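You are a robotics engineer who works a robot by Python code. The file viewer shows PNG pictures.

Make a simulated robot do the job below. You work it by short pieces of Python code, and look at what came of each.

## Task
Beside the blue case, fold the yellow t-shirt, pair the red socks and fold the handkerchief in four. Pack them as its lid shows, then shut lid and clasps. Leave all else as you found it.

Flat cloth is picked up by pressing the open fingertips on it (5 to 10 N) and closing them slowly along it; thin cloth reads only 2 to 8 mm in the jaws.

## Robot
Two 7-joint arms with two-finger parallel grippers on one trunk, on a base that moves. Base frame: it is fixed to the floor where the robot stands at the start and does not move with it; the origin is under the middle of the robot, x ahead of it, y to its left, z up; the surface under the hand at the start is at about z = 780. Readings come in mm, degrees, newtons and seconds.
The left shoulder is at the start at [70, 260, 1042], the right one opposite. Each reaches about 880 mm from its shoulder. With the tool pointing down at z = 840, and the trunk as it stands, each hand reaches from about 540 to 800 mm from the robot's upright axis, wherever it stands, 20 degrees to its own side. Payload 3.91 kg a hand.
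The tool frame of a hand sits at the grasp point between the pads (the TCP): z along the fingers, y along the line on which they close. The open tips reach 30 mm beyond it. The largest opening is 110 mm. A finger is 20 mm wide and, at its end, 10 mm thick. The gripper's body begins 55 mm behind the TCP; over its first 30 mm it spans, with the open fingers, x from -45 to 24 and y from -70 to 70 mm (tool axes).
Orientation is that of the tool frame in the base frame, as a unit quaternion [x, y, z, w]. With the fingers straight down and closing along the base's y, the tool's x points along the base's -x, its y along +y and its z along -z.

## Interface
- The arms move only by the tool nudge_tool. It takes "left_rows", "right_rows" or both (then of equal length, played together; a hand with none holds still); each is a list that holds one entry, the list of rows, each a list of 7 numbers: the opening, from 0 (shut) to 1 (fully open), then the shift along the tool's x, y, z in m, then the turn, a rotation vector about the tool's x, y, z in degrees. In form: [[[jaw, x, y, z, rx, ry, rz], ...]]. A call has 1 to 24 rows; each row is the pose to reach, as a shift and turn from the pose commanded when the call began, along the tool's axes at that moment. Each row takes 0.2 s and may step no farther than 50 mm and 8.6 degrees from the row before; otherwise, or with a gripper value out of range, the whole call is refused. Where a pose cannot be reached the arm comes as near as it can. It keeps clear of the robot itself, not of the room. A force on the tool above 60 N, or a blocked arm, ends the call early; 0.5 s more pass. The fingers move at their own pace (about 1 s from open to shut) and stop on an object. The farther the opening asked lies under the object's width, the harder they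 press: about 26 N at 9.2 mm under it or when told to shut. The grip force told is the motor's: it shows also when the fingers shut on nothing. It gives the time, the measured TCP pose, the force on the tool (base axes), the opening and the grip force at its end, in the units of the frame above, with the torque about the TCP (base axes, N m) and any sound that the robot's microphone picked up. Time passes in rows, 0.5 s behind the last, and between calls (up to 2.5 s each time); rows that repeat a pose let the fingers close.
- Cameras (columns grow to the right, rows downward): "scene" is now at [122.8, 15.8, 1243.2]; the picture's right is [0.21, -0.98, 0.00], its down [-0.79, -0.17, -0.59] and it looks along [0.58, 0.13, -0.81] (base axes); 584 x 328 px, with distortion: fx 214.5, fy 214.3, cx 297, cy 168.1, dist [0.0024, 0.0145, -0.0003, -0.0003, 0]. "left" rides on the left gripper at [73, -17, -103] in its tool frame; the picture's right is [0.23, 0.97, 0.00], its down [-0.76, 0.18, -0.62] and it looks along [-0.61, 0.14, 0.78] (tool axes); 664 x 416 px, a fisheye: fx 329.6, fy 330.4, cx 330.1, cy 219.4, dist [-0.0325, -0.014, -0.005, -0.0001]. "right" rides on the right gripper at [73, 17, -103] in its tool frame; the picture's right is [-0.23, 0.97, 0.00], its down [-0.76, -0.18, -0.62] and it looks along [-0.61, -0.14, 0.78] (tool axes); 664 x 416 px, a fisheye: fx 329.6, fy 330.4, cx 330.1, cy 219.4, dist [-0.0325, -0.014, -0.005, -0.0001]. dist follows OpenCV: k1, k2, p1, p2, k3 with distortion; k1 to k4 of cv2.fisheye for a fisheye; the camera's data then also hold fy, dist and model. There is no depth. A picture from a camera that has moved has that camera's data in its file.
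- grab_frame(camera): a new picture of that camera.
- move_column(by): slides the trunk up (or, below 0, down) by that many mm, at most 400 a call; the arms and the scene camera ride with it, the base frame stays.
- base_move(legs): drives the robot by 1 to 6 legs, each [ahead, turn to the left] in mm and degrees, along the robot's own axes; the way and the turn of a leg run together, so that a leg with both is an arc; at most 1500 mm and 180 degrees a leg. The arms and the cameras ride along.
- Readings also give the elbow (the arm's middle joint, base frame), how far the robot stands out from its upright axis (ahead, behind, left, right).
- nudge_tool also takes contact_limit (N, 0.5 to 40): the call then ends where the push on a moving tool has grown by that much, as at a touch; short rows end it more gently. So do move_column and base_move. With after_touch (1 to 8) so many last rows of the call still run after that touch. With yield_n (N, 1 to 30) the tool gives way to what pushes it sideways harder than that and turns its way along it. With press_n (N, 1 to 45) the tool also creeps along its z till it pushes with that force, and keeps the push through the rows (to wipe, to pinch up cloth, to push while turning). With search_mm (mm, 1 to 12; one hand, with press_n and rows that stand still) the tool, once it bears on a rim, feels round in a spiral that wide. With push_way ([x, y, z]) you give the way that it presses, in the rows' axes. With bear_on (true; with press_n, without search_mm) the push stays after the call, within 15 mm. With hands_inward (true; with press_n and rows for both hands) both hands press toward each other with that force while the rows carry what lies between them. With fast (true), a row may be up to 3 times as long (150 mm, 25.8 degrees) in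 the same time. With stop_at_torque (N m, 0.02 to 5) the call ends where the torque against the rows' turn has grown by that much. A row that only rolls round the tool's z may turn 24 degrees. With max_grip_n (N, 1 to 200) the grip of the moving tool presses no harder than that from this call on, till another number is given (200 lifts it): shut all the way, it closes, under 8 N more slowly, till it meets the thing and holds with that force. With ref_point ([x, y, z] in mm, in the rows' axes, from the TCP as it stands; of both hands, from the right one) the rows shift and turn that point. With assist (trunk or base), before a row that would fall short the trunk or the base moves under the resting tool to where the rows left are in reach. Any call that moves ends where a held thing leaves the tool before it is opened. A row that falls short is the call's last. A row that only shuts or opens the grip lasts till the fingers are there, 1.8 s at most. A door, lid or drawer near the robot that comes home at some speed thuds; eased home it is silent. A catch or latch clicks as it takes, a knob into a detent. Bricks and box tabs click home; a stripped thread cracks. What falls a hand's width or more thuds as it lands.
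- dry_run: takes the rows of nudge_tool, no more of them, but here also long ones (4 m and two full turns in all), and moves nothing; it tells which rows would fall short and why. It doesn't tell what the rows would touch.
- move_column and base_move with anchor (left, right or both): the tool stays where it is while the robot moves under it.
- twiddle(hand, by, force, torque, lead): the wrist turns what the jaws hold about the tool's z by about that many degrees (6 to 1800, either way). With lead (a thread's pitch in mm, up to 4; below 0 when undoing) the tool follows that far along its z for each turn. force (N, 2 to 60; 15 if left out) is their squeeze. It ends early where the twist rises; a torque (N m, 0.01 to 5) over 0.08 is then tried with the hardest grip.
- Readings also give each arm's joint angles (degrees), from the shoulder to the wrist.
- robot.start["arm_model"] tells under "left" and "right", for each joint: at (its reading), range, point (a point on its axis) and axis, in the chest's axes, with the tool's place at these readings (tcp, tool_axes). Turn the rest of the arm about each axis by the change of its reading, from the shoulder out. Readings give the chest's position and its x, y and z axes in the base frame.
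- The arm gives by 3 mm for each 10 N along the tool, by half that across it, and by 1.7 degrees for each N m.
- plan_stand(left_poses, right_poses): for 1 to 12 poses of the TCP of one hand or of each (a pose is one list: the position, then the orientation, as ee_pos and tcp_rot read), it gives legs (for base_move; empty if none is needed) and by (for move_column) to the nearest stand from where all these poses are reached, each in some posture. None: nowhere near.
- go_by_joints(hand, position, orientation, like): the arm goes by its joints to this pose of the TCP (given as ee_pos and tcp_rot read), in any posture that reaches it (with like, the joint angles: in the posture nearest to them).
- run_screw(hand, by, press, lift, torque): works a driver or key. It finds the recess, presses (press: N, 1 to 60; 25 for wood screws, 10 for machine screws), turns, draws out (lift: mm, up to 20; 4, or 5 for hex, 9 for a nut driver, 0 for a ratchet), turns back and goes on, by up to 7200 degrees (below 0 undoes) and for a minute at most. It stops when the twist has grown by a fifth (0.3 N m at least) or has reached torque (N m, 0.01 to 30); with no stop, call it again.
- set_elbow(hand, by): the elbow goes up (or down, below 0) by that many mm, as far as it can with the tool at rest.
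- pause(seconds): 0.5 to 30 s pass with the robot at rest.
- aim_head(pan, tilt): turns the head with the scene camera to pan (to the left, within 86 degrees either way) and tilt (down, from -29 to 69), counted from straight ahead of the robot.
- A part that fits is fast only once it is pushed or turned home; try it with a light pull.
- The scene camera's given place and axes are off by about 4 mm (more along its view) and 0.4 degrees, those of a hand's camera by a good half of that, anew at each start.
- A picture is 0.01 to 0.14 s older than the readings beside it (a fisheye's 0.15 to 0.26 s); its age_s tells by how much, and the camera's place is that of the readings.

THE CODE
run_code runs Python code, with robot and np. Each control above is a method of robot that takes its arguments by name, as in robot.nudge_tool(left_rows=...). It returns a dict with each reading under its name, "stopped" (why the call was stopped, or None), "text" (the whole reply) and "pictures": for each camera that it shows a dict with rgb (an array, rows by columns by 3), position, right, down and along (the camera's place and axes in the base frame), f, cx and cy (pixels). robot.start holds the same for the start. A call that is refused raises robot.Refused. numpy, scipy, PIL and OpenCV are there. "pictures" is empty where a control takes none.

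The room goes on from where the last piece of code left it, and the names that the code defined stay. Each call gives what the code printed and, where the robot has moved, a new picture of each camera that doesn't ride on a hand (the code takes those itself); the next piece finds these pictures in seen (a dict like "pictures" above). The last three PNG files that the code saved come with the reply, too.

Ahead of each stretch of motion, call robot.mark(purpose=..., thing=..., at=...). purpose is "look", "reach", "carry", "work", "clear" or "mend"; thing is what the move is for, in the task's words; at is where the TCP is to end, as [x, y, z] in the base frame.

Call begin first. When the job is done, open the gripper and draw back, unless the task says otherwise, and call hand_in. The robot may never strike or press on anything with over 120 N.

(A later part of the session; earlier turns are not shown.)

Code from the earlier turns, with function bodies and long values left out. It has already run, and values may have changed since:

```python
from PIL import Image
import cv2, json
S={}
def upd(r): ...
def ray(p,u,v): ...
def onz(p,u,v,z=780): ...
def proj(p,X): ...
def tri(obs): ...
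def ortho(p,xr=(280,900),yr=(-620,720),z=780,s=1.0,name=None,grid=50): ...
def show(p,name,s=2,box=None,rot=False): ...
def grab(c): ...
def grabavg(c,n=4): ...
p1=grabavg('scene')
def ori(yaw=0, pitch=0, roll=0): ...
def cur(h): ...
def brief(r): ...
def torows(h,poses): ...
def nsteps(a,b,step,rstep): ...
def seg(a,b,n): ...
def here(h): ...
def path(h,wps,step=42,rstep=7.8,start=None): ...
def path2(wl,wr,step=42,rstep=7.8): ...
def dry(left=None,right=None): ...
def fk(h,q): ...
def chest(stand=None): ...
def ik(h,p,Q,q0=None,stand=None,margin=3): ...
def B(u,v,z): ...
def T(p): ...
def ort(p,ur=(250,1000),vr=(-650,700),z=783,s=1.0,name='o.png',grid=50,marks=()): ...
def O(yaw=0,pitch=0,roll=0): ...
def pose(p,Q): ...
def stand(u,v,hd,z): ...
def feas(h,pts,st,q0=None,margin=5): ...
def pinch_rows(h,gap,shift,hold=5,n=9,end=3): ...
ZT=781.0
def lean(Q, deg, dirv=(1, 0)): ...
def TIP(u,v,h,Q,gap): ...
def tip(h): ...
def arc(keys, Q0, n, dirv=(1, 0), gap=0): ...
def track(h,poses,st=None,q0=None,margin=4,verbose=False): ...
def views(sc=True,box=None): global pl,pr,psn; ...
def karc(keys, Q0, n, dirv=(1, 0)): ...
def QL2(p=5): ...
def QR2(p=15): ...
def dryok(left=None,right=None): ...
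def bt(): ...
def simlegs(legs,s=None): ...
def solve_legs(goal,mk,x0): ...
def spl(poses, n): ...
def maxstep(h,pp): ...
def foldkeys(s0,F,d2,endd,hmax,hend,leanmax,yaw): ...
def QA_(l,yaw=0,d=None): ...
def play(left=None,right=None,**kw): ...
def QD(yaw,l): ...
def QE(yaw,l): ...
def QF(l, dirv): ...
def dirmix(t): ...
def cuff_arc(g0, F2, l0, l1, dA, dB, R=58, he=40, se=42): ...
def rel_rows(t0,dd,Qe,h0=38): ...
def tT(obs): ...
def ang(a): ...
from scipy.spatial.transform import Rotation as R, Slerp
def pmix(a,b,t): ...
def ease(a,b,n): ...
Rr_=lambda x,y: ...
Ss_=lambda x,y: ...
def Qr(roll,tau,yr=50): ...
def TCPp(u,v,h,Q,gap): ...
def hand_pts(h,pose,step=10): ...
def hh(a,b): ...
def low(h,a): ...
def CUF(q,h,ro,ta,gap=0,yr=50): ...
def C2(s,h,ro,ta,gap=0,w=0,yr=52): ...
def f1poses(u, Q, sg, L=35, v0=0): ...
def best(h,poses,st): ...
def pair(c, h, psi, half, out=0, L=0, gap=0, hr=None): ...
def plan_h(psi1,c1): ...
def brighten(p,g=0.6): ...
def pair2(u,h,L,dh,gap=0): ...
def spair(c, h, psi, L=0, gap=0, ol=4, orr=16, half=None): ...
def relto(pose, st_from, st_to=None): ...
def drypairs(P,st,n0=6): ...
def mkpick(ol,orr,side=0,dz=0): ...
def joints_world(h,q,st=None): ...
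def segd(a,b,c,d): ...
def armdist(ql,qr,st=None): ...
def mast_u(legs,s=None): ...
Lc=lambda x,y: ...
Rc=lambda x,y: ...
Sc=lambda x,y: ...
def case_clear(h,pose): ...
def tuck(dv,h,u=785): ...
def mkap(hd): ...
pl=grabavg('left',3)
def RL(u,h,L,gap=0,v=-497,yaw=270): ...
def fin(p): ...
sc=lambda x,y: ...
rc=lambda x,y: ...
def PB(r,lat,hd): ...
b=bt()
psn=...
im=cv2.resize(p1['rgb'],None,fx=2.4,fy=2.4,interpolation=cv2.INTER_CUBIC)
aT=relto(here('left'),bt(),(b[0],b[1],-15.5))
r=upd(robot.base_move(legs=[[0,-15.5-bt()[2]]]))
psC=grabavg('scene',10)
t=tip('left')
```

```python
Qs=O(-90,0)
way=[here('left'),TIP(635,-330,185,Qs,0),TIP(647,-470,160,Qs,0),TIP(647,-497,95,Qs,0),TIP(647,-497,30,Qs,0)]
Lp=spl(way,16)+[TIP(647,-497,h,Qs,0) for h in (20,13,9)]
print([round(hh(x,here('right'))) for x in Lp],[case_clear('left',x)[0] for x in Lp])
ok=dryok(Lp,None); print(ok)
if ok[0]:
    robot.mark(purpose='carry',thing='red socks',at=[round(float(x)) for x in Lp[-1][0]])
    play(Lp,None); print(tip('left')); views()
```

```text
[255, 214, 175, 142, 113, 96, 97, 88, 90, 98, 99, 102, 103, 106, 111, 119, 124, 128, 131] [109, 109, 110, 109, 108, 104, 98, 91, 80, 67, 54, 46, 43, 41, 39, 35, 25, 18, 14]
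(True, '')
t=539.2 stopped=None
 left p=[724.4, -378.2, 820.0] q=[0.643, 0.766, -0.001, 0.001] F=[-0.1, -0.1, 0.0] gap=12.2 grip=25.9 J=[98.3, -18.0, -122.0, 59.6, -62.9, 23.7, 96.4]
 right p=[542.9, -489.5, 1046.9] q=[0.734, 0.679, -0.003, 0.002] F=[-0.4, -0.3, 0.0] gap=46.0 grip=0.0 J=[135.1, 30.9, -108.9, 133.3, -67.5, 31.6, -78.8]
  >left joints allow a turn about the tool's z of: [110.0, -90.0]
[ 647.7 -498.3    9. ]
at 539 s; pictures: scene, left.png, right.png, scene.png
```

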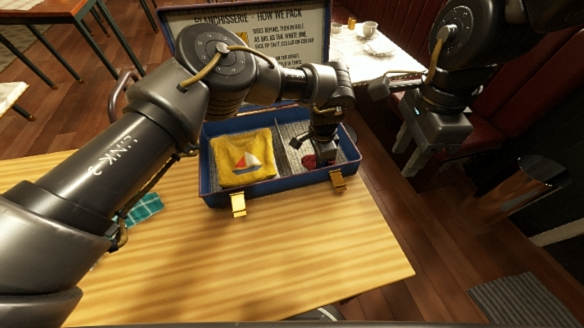

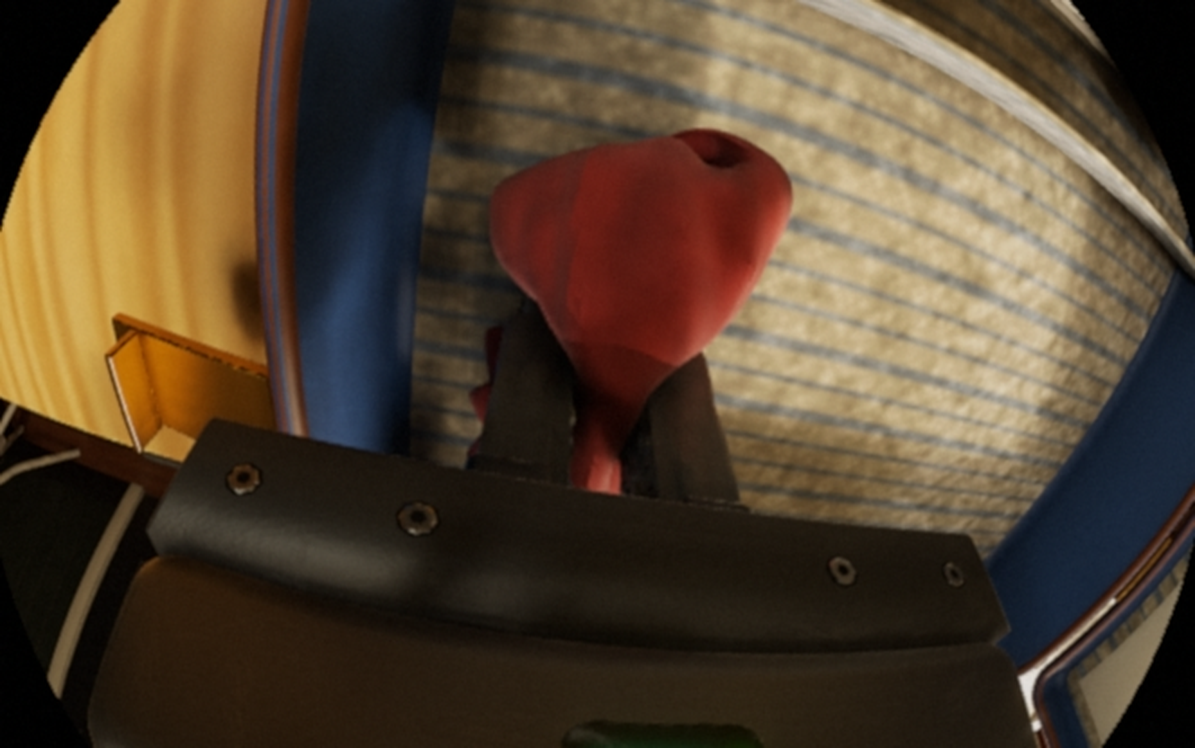

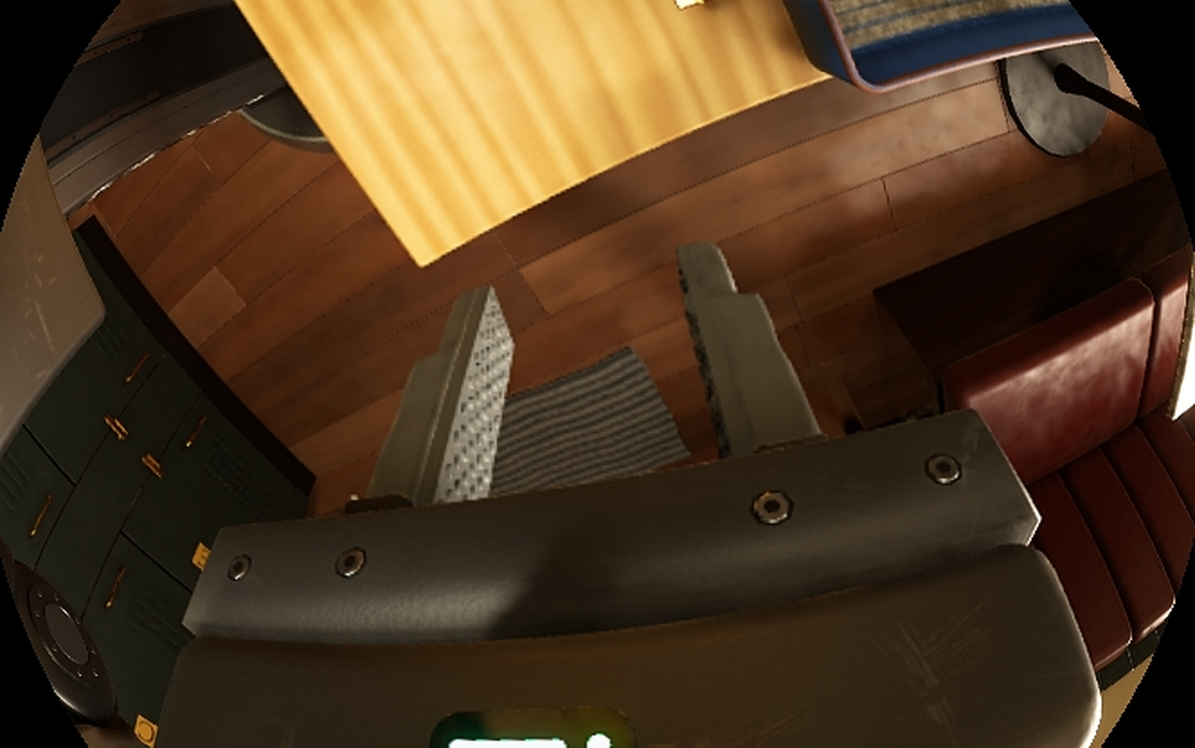

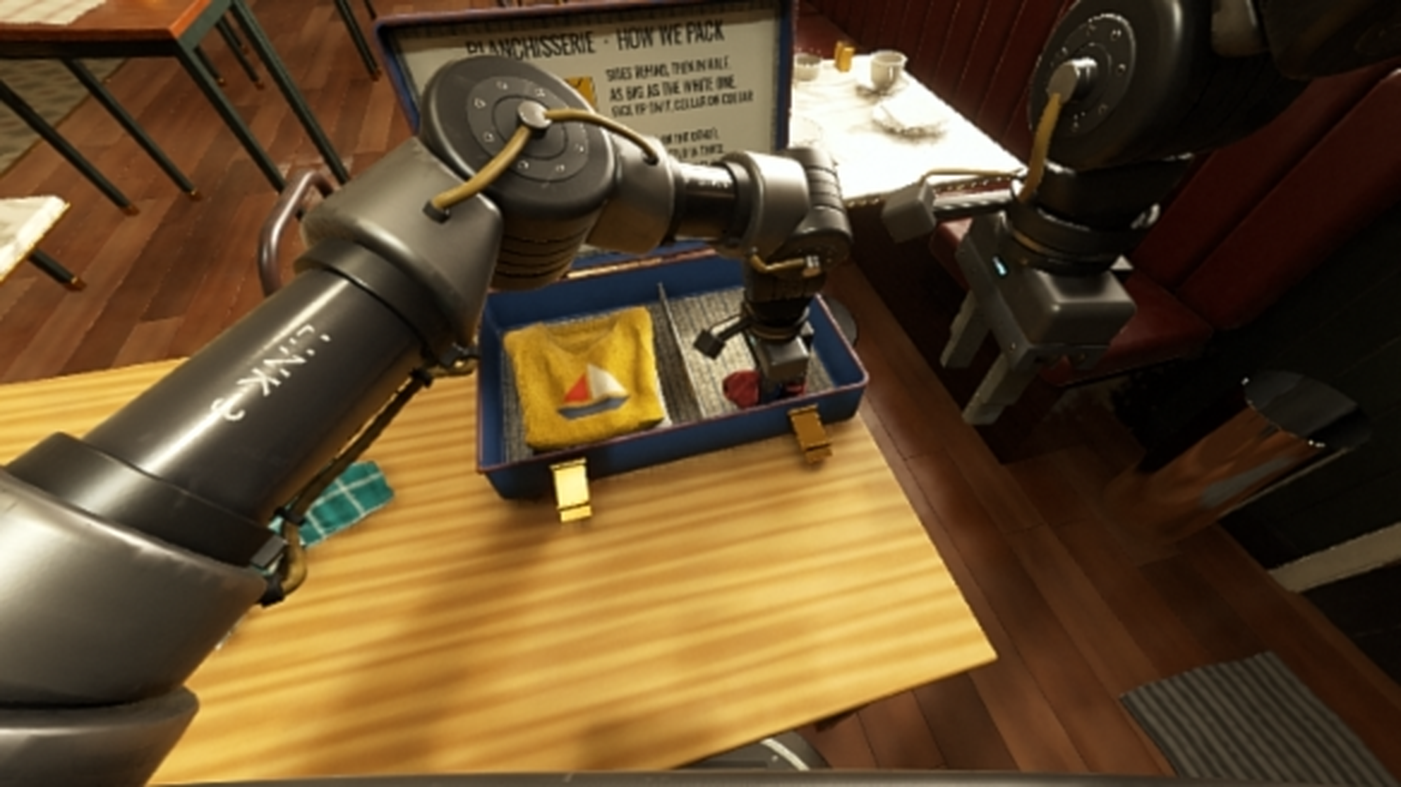

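```python
plCl=pl
print([np.round(T(onz(pl,x/1.8,y/1.8,ZT+4))) for x,y in [(420,250),(410,420),(450,30)]])
Lp=[TIP(647,-497,7,Qs,13)]+[TIP(647+k*0.3,-497,7,Qs,g) for k,g in enumerate((20,28,36,44,52,60,66,66))]
Lp2=[TIP(649,-497,h,Qs,66) for h in (12,22,38,60,85)]
print([case_clear('left',x)[0] for x in Lp+Lp2])
ok=dryok(Lp+Lp2,None); print(ok)
if ok[0]:
    robot.mark(purpose='clear',thing='red socks',at=[round(float(x)) for x in Lp2[-1][0]])
    play(Lp+Lp2,None); print(tip('left')); views(box=(260,100,380,200))
```

```text
[array([ 600., -495.,  785.]), array([ 601., -555.,  785.]), array([ 600., -437.,  785.])]
[12, 12, 12, 12, 12, 12, 10, 8, 8, 8, 8, 8, 12, 13]
(True, '')
t=542.6 stopped=None
 left p=[724.7, -376.2, 896.5] q=[0.641, 0.767, 0.002, 0.0] F=[-0.3, 0.1, -0.1] gap=65.7 grip=0.1 J=[106.1, -16.6, -117.1, 62.2, -68.4, 28.0, 95.9]
 right p=[542.5, -489.4, 1046.9] q=[0.734, 0.679, -0.003, 0.002] F=[-0.4, -0.1, 0.3] gap=46.0 grip=0.1 J=[135.0, 30.9, -108.9, 133.3, -67.5, 31.6, -78.8]
  >left joints allow a turn about the tool's z of: [110.0, -80.0]
[ 648.5 -496.3   85.5]
at 543 s; pictures: scene, left.png, right.png, scene.png
```

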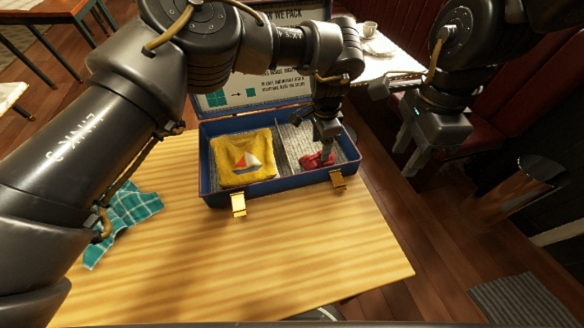

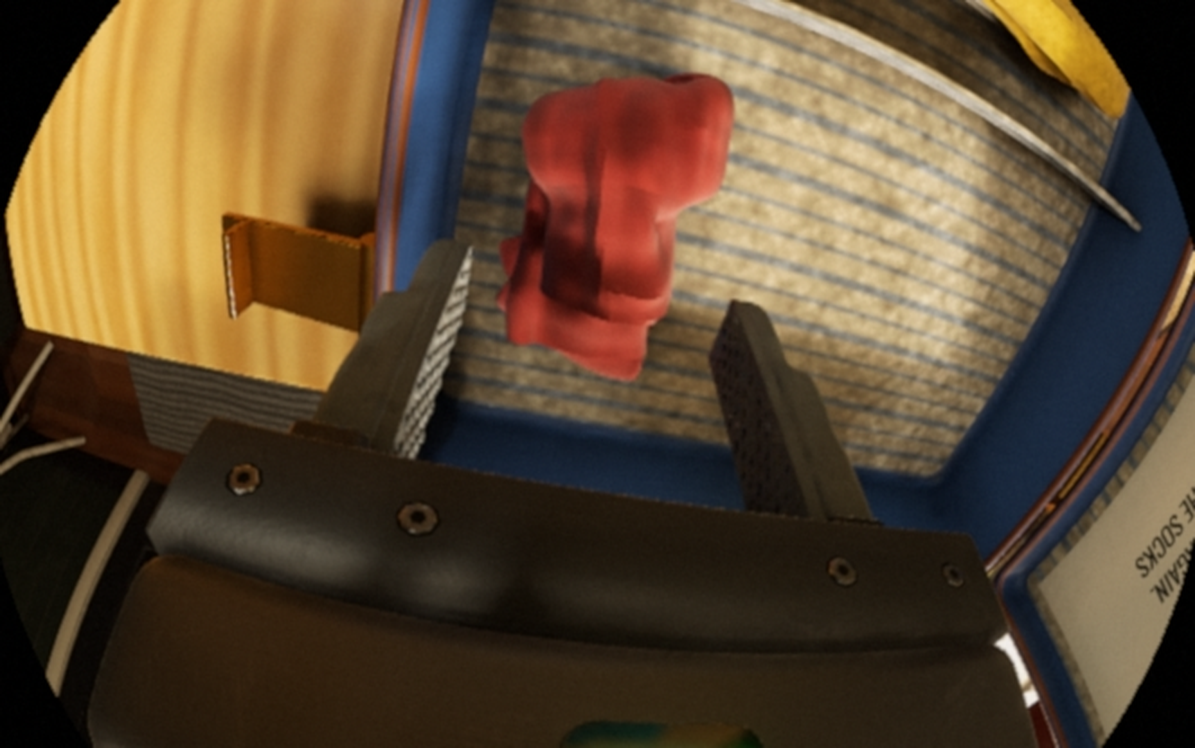

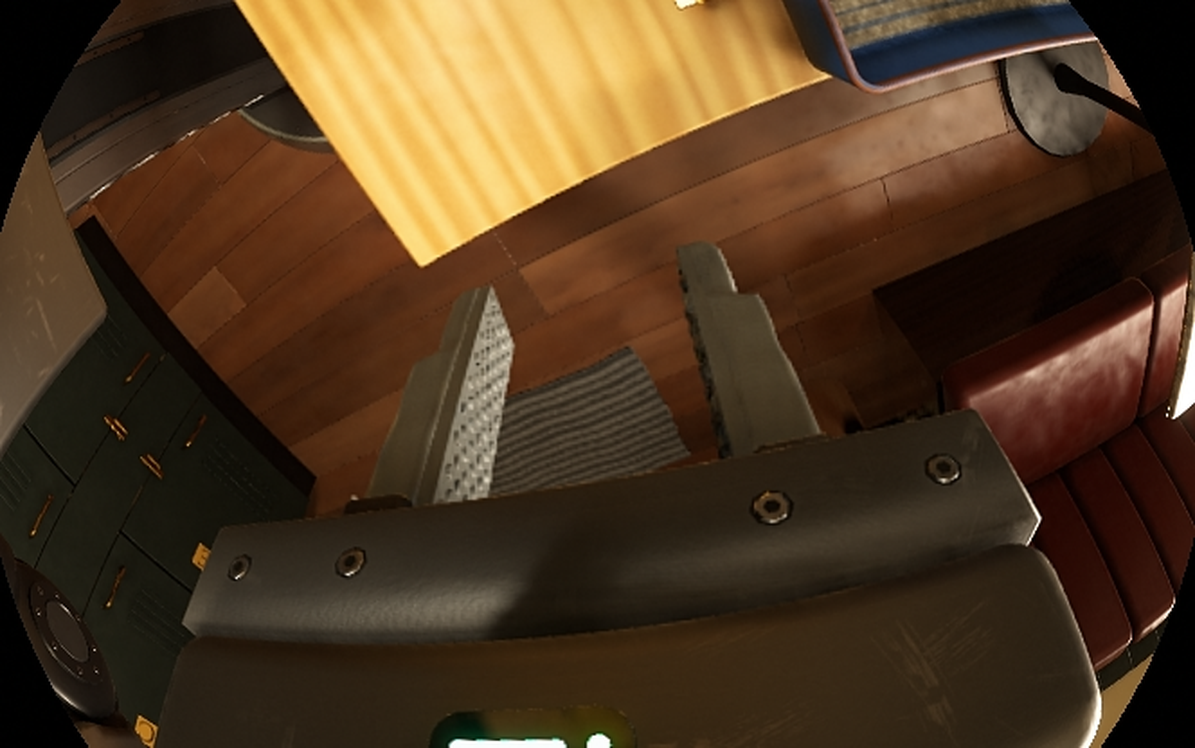

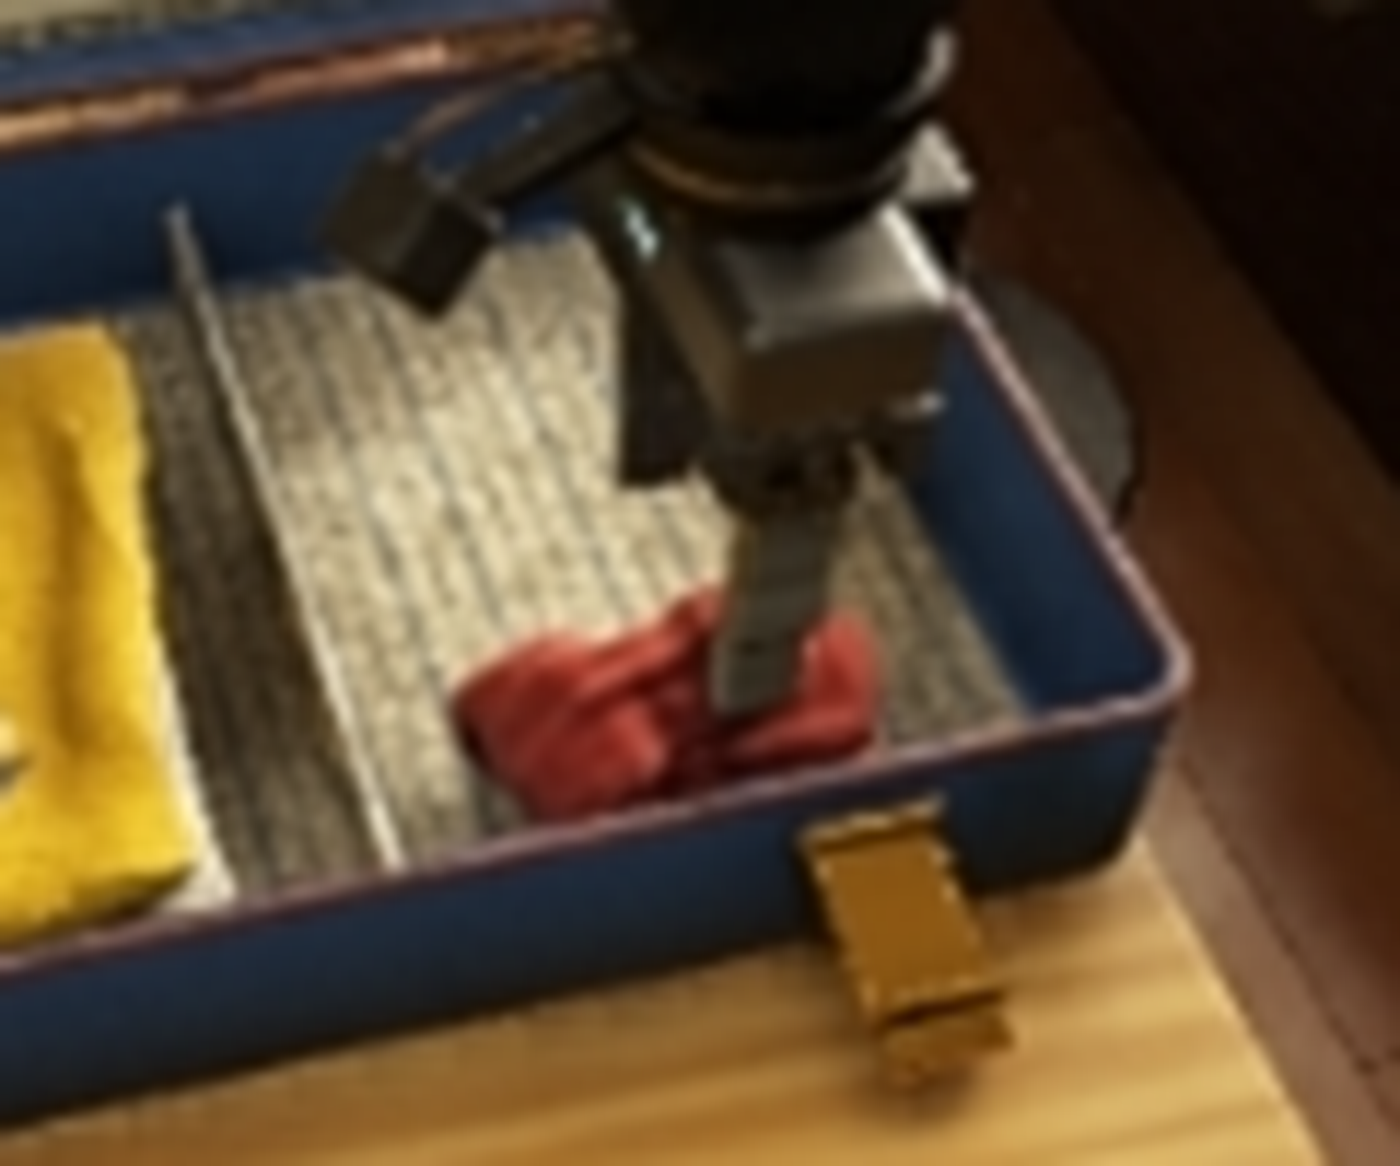

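```python
plCl2=pl
pl=grabavg('left',8)
show(pl,'left.png',6,box=(255,25,430,225))
ort(pl,(580,720),(-580,-420),ZT+22,6,'o.png',20)
sc=lambda x,y:(psn,260+x/11.667-.5,100+y/11.667-.5)
print(tT([(pl,700/1.8,78/1.8),sc(455,700)]))
print(tT([(pl,635/1.8,378/1.8),sc(850,610)]))
print(tT([(pl,640/1.8,300/1.8),sc(710,590)]))
```

```text
(array([ 665.9, -435.6,   45.7]), [array([ 1.7, -2.7]), array([ 0.6, -0. ])])
(array([ 677.8, -551.7,   35.5]), [array([-0.1, -0.7]), array([ 0.1, -0.1])])
(array([ 662.8, -500.8,   72.2]), [array([-0. ,  2.1]), array([-0.3,  0.2])])
at 543 s; pictures: left.png, o.png
```

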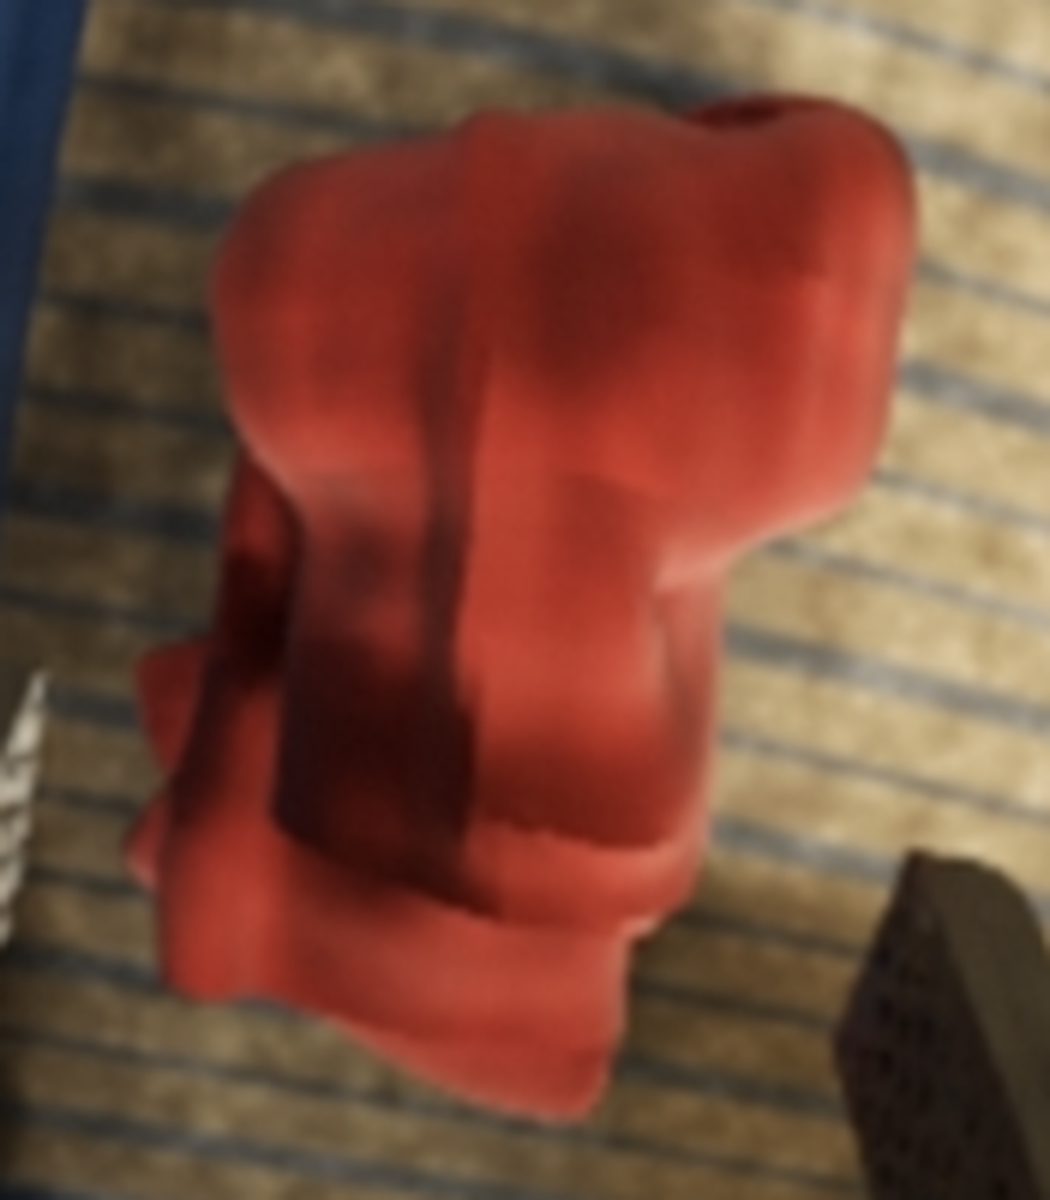

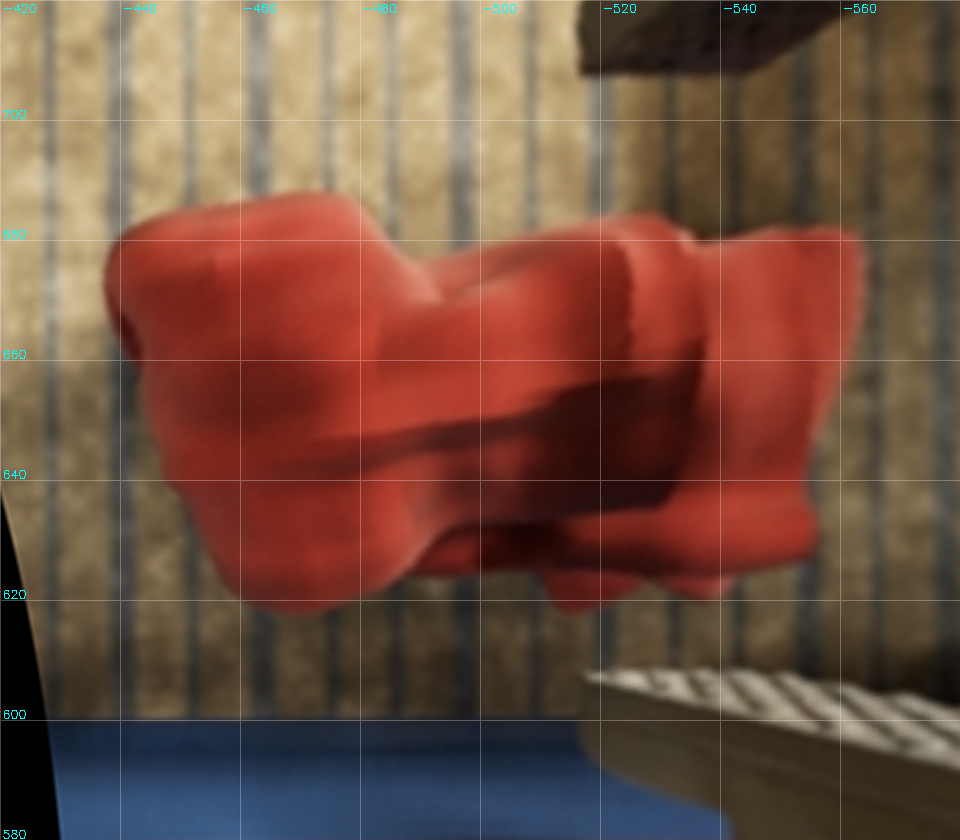

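```python
Lp=[TIP(650,-499,85,Qs,44),TIP(651,-502,84,Qs,22),TIP(652,-505,81,Qs,4),TIP(652,-506,74,Qs,4),TIP(652,-506,62,Qs,4),TIP(652,-506,50,Qs,4),TIP(652,-506,39,Qs,4),TIP(652,-506,30,Qs,4),TIP(652,-506,23,Qs,4),TIP(652,-506,20,Qs,4),TIP(652,-506,20,Qs,14),TIP(652,-506,20,Qs,24),TIP(652,-506,20,Qs,32)]
Lp2=[TIP(652,-506,h,Qs,g) for h,g in ((23,34),(32,34),(48,36),(70,40),(95,44))]
ok=dryok(Lp+Lp2,None); print(ok)
if ok[0]:
    robot.mark(purpose='work',thing='red socks',at=[round(float(x)) for x in Lp[-1][0]])
    play(Lp+Lp2,None); print(tip('left')); views(box=(260,100,380,200))
    ort(pl,(580,720),(-580,-420),ZT+22,6,'o.png',20)
```

```text
(True, '')
t=546.7 stopped=None
 left p=[730.1, -385.3, 906.3] q=[0.645, 0.764, -0.003, -0.001] F=[-0.1, 0.2, 0.1] gap=43.5 grip=0.0 J=[106.6, -18.8, -118.5, 57.6, -68.8, 31.4, 93.3]
 right p=[542.5, -489.5, 1046.9] q=[0.734, 0.679, -0.003, 0.002] F=[-0.6, 0.0, 0.1] gap=46.0 grip=0.1 J=[134.9, 30.9, -109.0, 133.4, -67.5, 31.3, -78.7]
  >left joints allow a turn about the tool's z of: [90.0, -90.0]
[ 651.9 -506.3   95.3]
at 547 s; pictures: scene, right.png, scene.png, o.png
```

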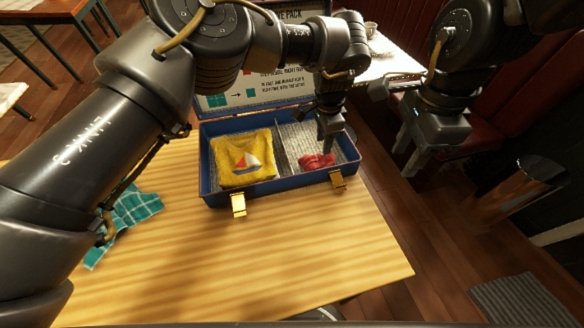

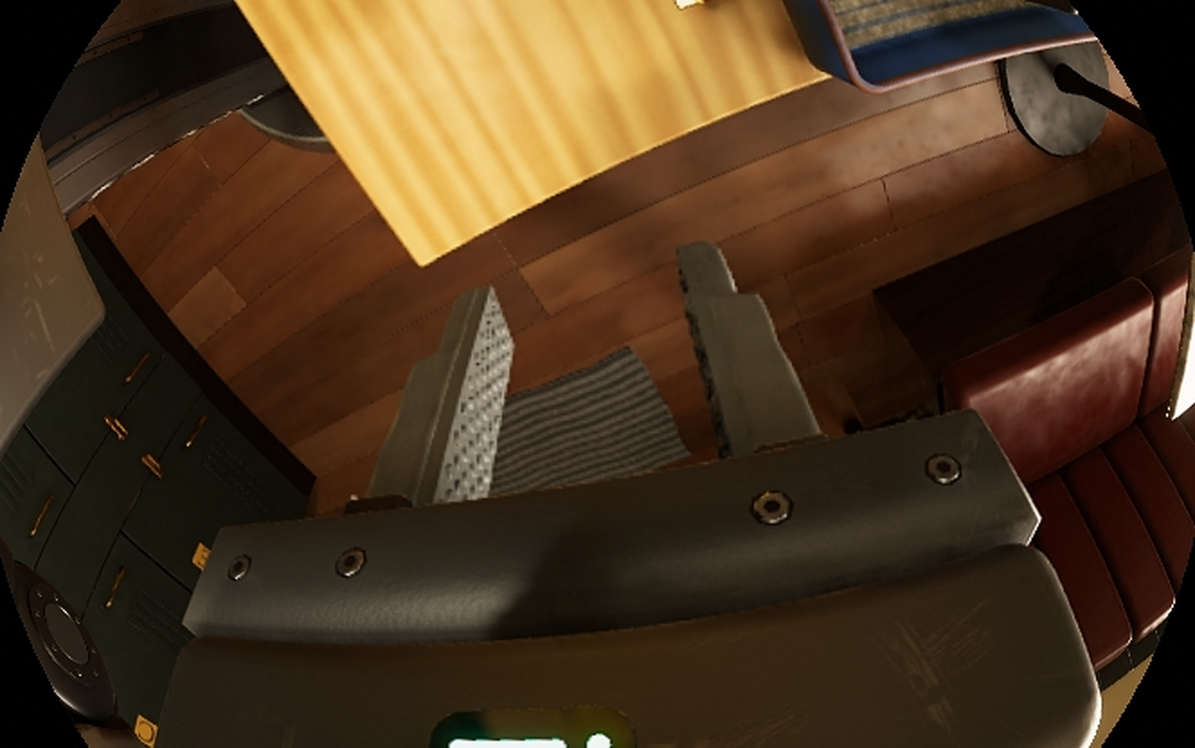

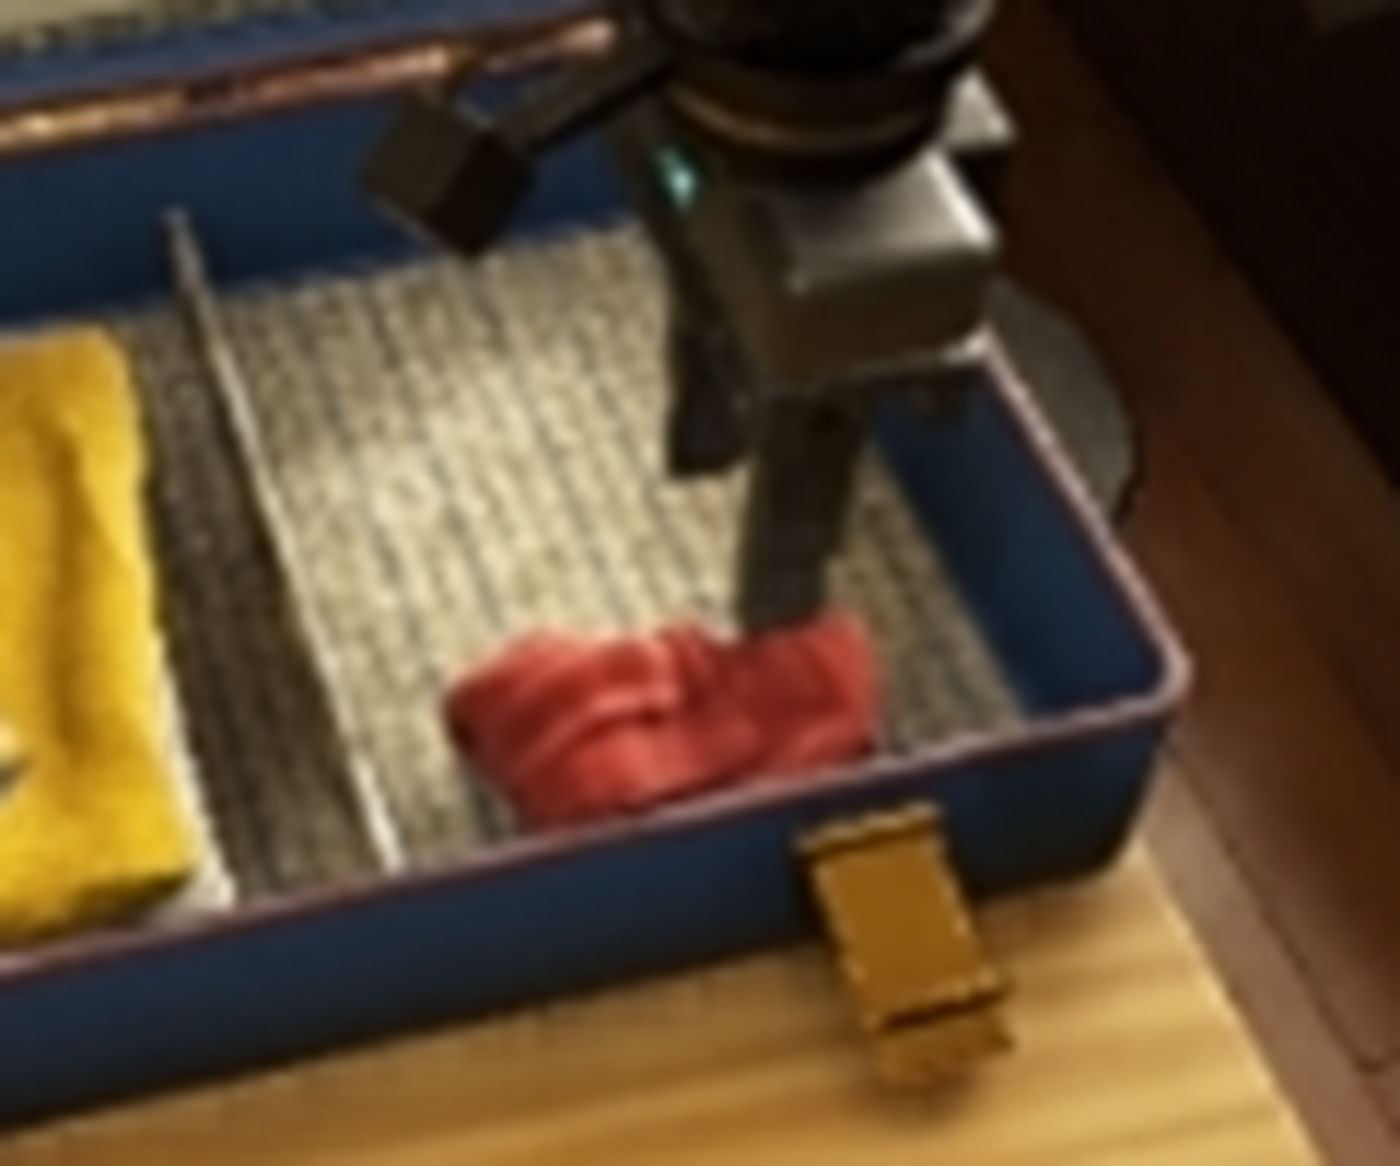

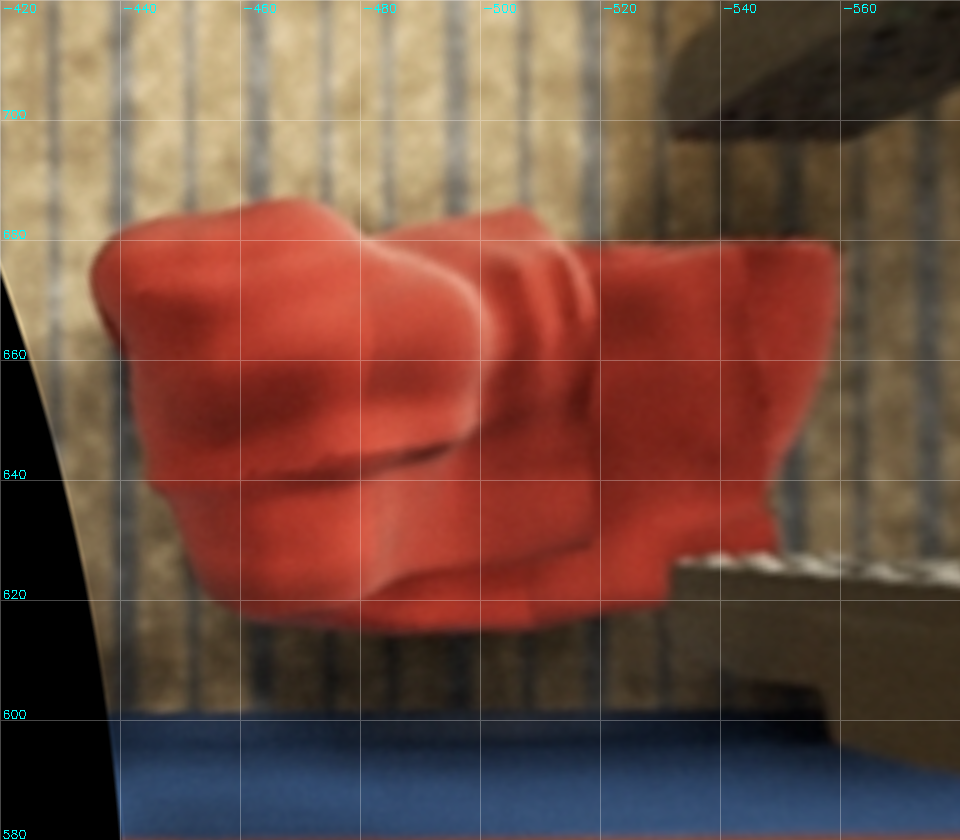

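```python
b=bt(); HD=38; stH=(b[0],b[1],HD)
lT=TIP(503,122,125,O(-35,5),36); rT=TIP(640,-30,130,O(116,5),36)
aW=relto(lT,stH); bW=relto(rT,stH)
n=24
l1=TIP(652,-500,135,Qs,40)
Lp=spl([here('left'),l1,pmix(l1,aW,0.5),aW],12); Lp+= [aW]*(n-len(Lp))
r0=here('right'); 
tot=(116+(b[2]-HD))-255.2   # table yaw change, going down through 180
Rp=[]
for i in range(1,n+1):
    s=i/n; e=0.5-0.5*np.cos(np.pi*min(1,max(0,(s-0.1)/0.9)))
    Rp.append((r0[0]*(1-e)+bW[0]*e,O(255.2+tot*s,5*s),(46-10*s)/110))
print(tot,np.degrees((Rp[-1][1].inv()*bW[1]).magnitude()),[round(hh(x,y)) for x,y in zip(Lp,Rp)],min(min(case_clear('right',x)) for x in Rp),min(min(case_clear('left',x)) for x in Lp))
ok=dryok(Lp,Rp); print(ok)
```

```text
-192.39999999999998 1.2747097082273202e-14 [95, 83, 76, 71, 77, 88, 104, 125, 118, 117, 124, 139, 128, 113, 104, 102, 105, 110, 116, 123, 124, 116, 106, 97] 51 40
(False, 'right hand would fall short: row 23, 24 (row 23: joint 3, 7 at its end (1 is at the shoulder); short by 1.0 mm and 89.0 degrees; no clear posture reaches the last pose fr')
at 547 s; pictures: scene
```

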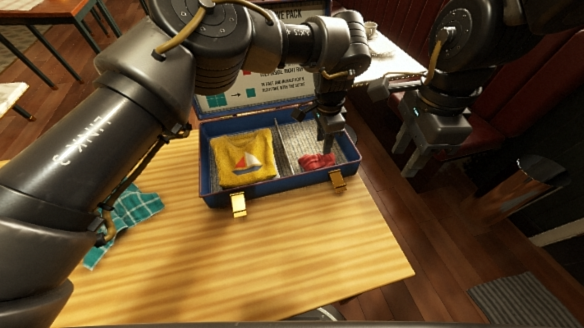

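```python
print(track('right',Rp)[0],dryok(Lp[:13],Rp[:13]))
robot.mark(purpose='mend',thing='handkerchief',at=[round(float(x)) for x in bW[0]])
r=play(Lp[:13],Rp[:13])
if not r['stopped']:
    ok=dryok(None,Rp[13:]); print(ok)
    if ok[0]:
        r=play(None,Rp[13:])
        if not r['stopped']:
            robot.mark(purpose='mend',thing='handkerchief',at=[round(float(x)) for x in rT[0]])
            r=upd(robot.base_move(legs=[[0,HD-bt()[2]]])); brief(r); print(bt(),tip('left'),tip('right'))
            views()
```

```text
[0, 0, 0, 0, 0, 0, 0, 0, 0, 0, 0, 0, 0, 0, 0, 0, 0, 0, 0, 0, 0, 0, 0, 0] (True, '')
t=550.1 stopped=None
 left p=[725.1, -211.7, 935.5] q=[0.629, 0.776, -0.026, 0.033] F=[-0.5, 0.0, -0.4] gap=37.5 grip=0.0 J=[110.7, 14.0, -110.6, 95.9, -67.6, 17.5, 99.9]
 right p=[629.5, -456.0, 995.6] q=[0.986, -0.167, -0.023, -0.004] F=[-0.6, -0.3, 0.1] gap=40.0 grip=0.1 J=[122.7, 22.3, -112.3, 113.4, -69.0, 26.6, 13.7]
  >left joints allow a turn about the tool's z of: [280.0, -70.0]
  >right joints allow a turn about the tool's z of: [160.0, -190.0]
(True, '')
t=552.7 stopped=None
 left p=[725.3, -211.8, 935.3] q=[0.629, 0.776, -0.026, 0.033] F=[-0.1, -0.1, -0.3] gap=37.5 grip=0.0 J=[110.7, 14.0, -110.6, 95.9, -67.7, 17.6, 99.9]
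 right p=[721.4, -420.0, 940.7] q=[-0.594, 0.803, 0.029, 0.035] F=[-0.5, -0.2, 0.0] gap=37.0 grip=0.0 J=[109.9, 16.0, -109.5, 92.3, -70.0, 19.0, 89.0]
  >right joints allow a turn about the tool's z of: [80.0, -270.0]
t=555.7 stopped=None
 left p=[461.0, 212.6, 936.0] q=[0.203, 0.978, -0.008, 0.041] F=[-0.2, -0.1, -0.2] gap=37.5 grip=0.0 J=[110.7, 14.0, -110.5, 95.9, -67.8, 17.6, 99.9]
 right p=[628.2, 89.0, 940.4] q=[0.896, -0.442, -0.042, -0.018] F=[-0.1, -0.4, 0.1] gap=37.0 grip=0.1 J=[109.9, 15.9, -109.5, 92.2, -70.0, 19.1, 88.7]
[ 132.4 -280.6   39.2] [493.  128.  125.1] [632.7 -19.1 129.5]
at 556 s; pictures: scene, left.png, right.png, scene.png
```

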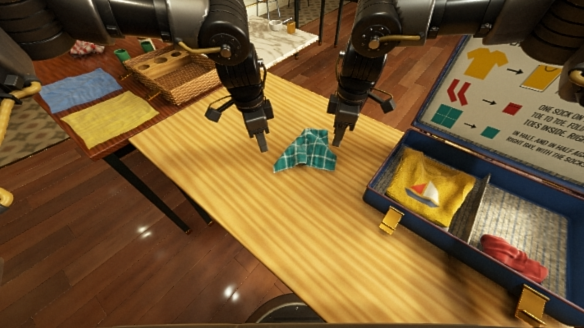

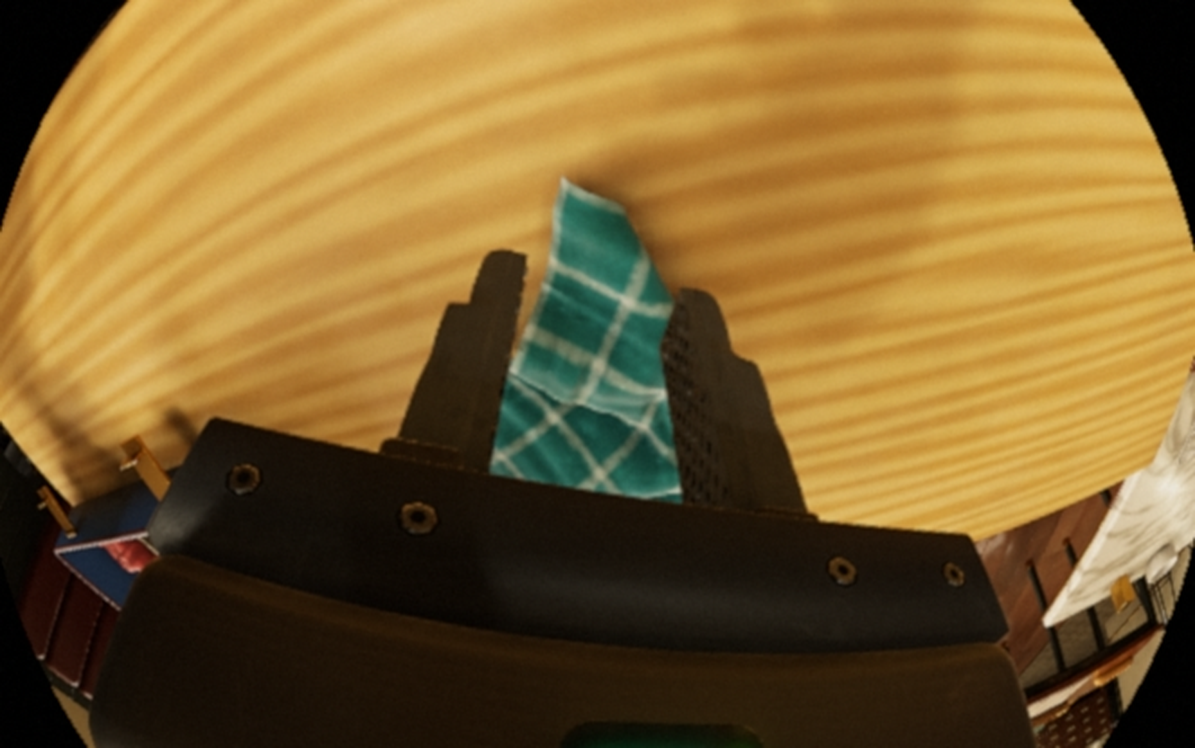

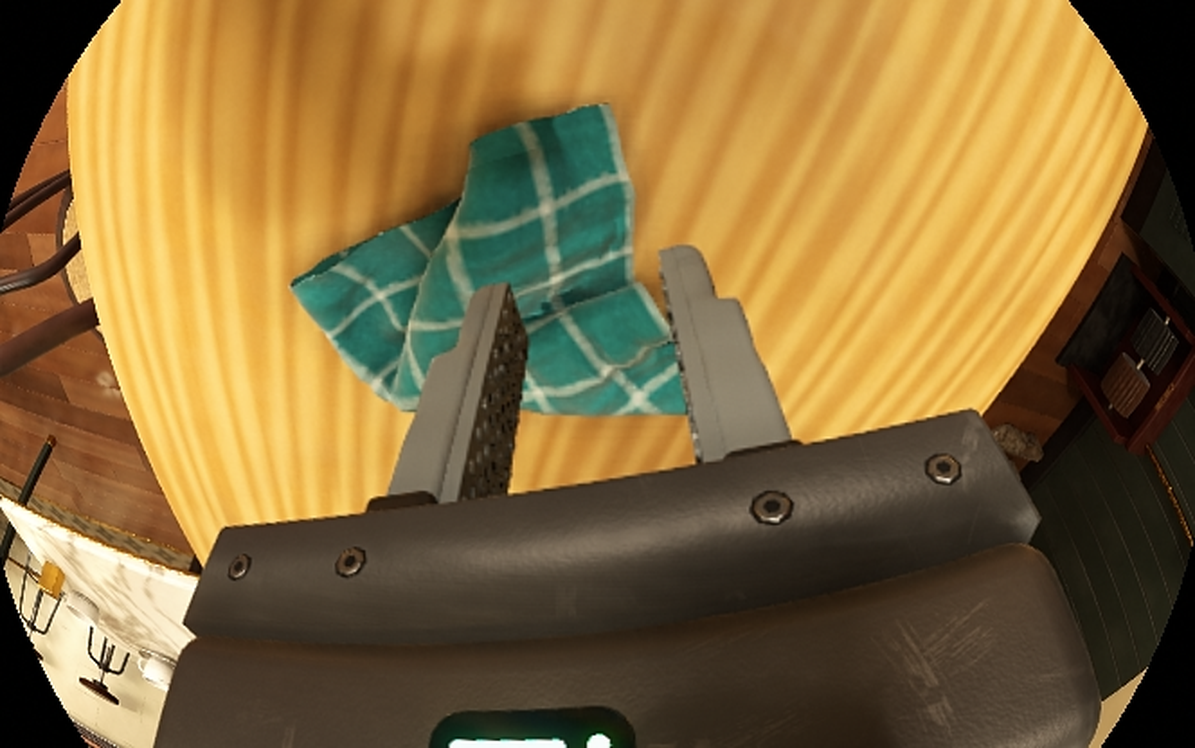

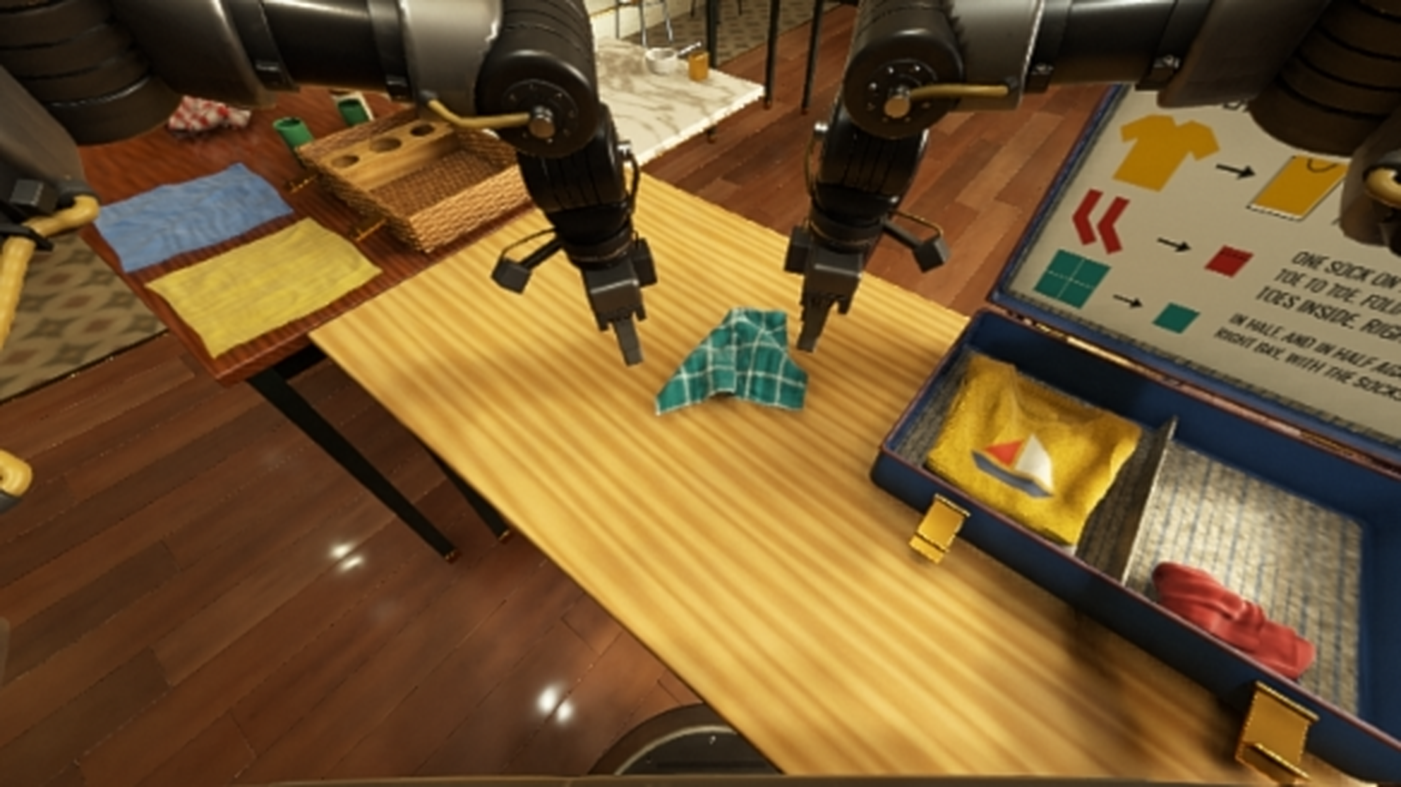

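```python
pl=grabavg('left',6); pr=grabavg('right',6); psn=grabavg('scene',8)
ort(pl,(470,640),(30,190),ZT+4,6,'left.png',20)
ort(pr,(560,730),(-70,90),ZT+4,6,'right.png',20)
show(psn,'scene.png',12,box=(262,118,348,182))
L8=lambda x,y:(pl,x/1.8-.3,y/1.8-.3); R8=lambda x,y:(pr,x/1.8-.3,y/1.8-.3); S24=lambda x,y:(psn,x/2.4-.3,y/2.4-.3)
print(tT([L8(563,177),S24(657,414)]),tT([L8(626,205),S24(657,398)]),tT([R8(609,102),S24(803,410)]),tT([R8(471,144),S24(807,375)]))
```

```text
(array([498.2, 109.8,  10.7]), [array([ 0. , -0.1]), array([ 0., -0.])]) (array([520.8, 130.6,   7.3]), [array([-0.2, -1.2]), array([ 0.2, -0.2])]) (array([627.8, -37.2,   6.7]), [array([-0.6,  3.5]), array([0.7, 0.5])]) (array([681.8,  -7.1,   8.6]), [array([-0.5,  2.2]), array([0.4, 0.3])])
at 556 s; pictures: left.png, right.png, scene.png
```

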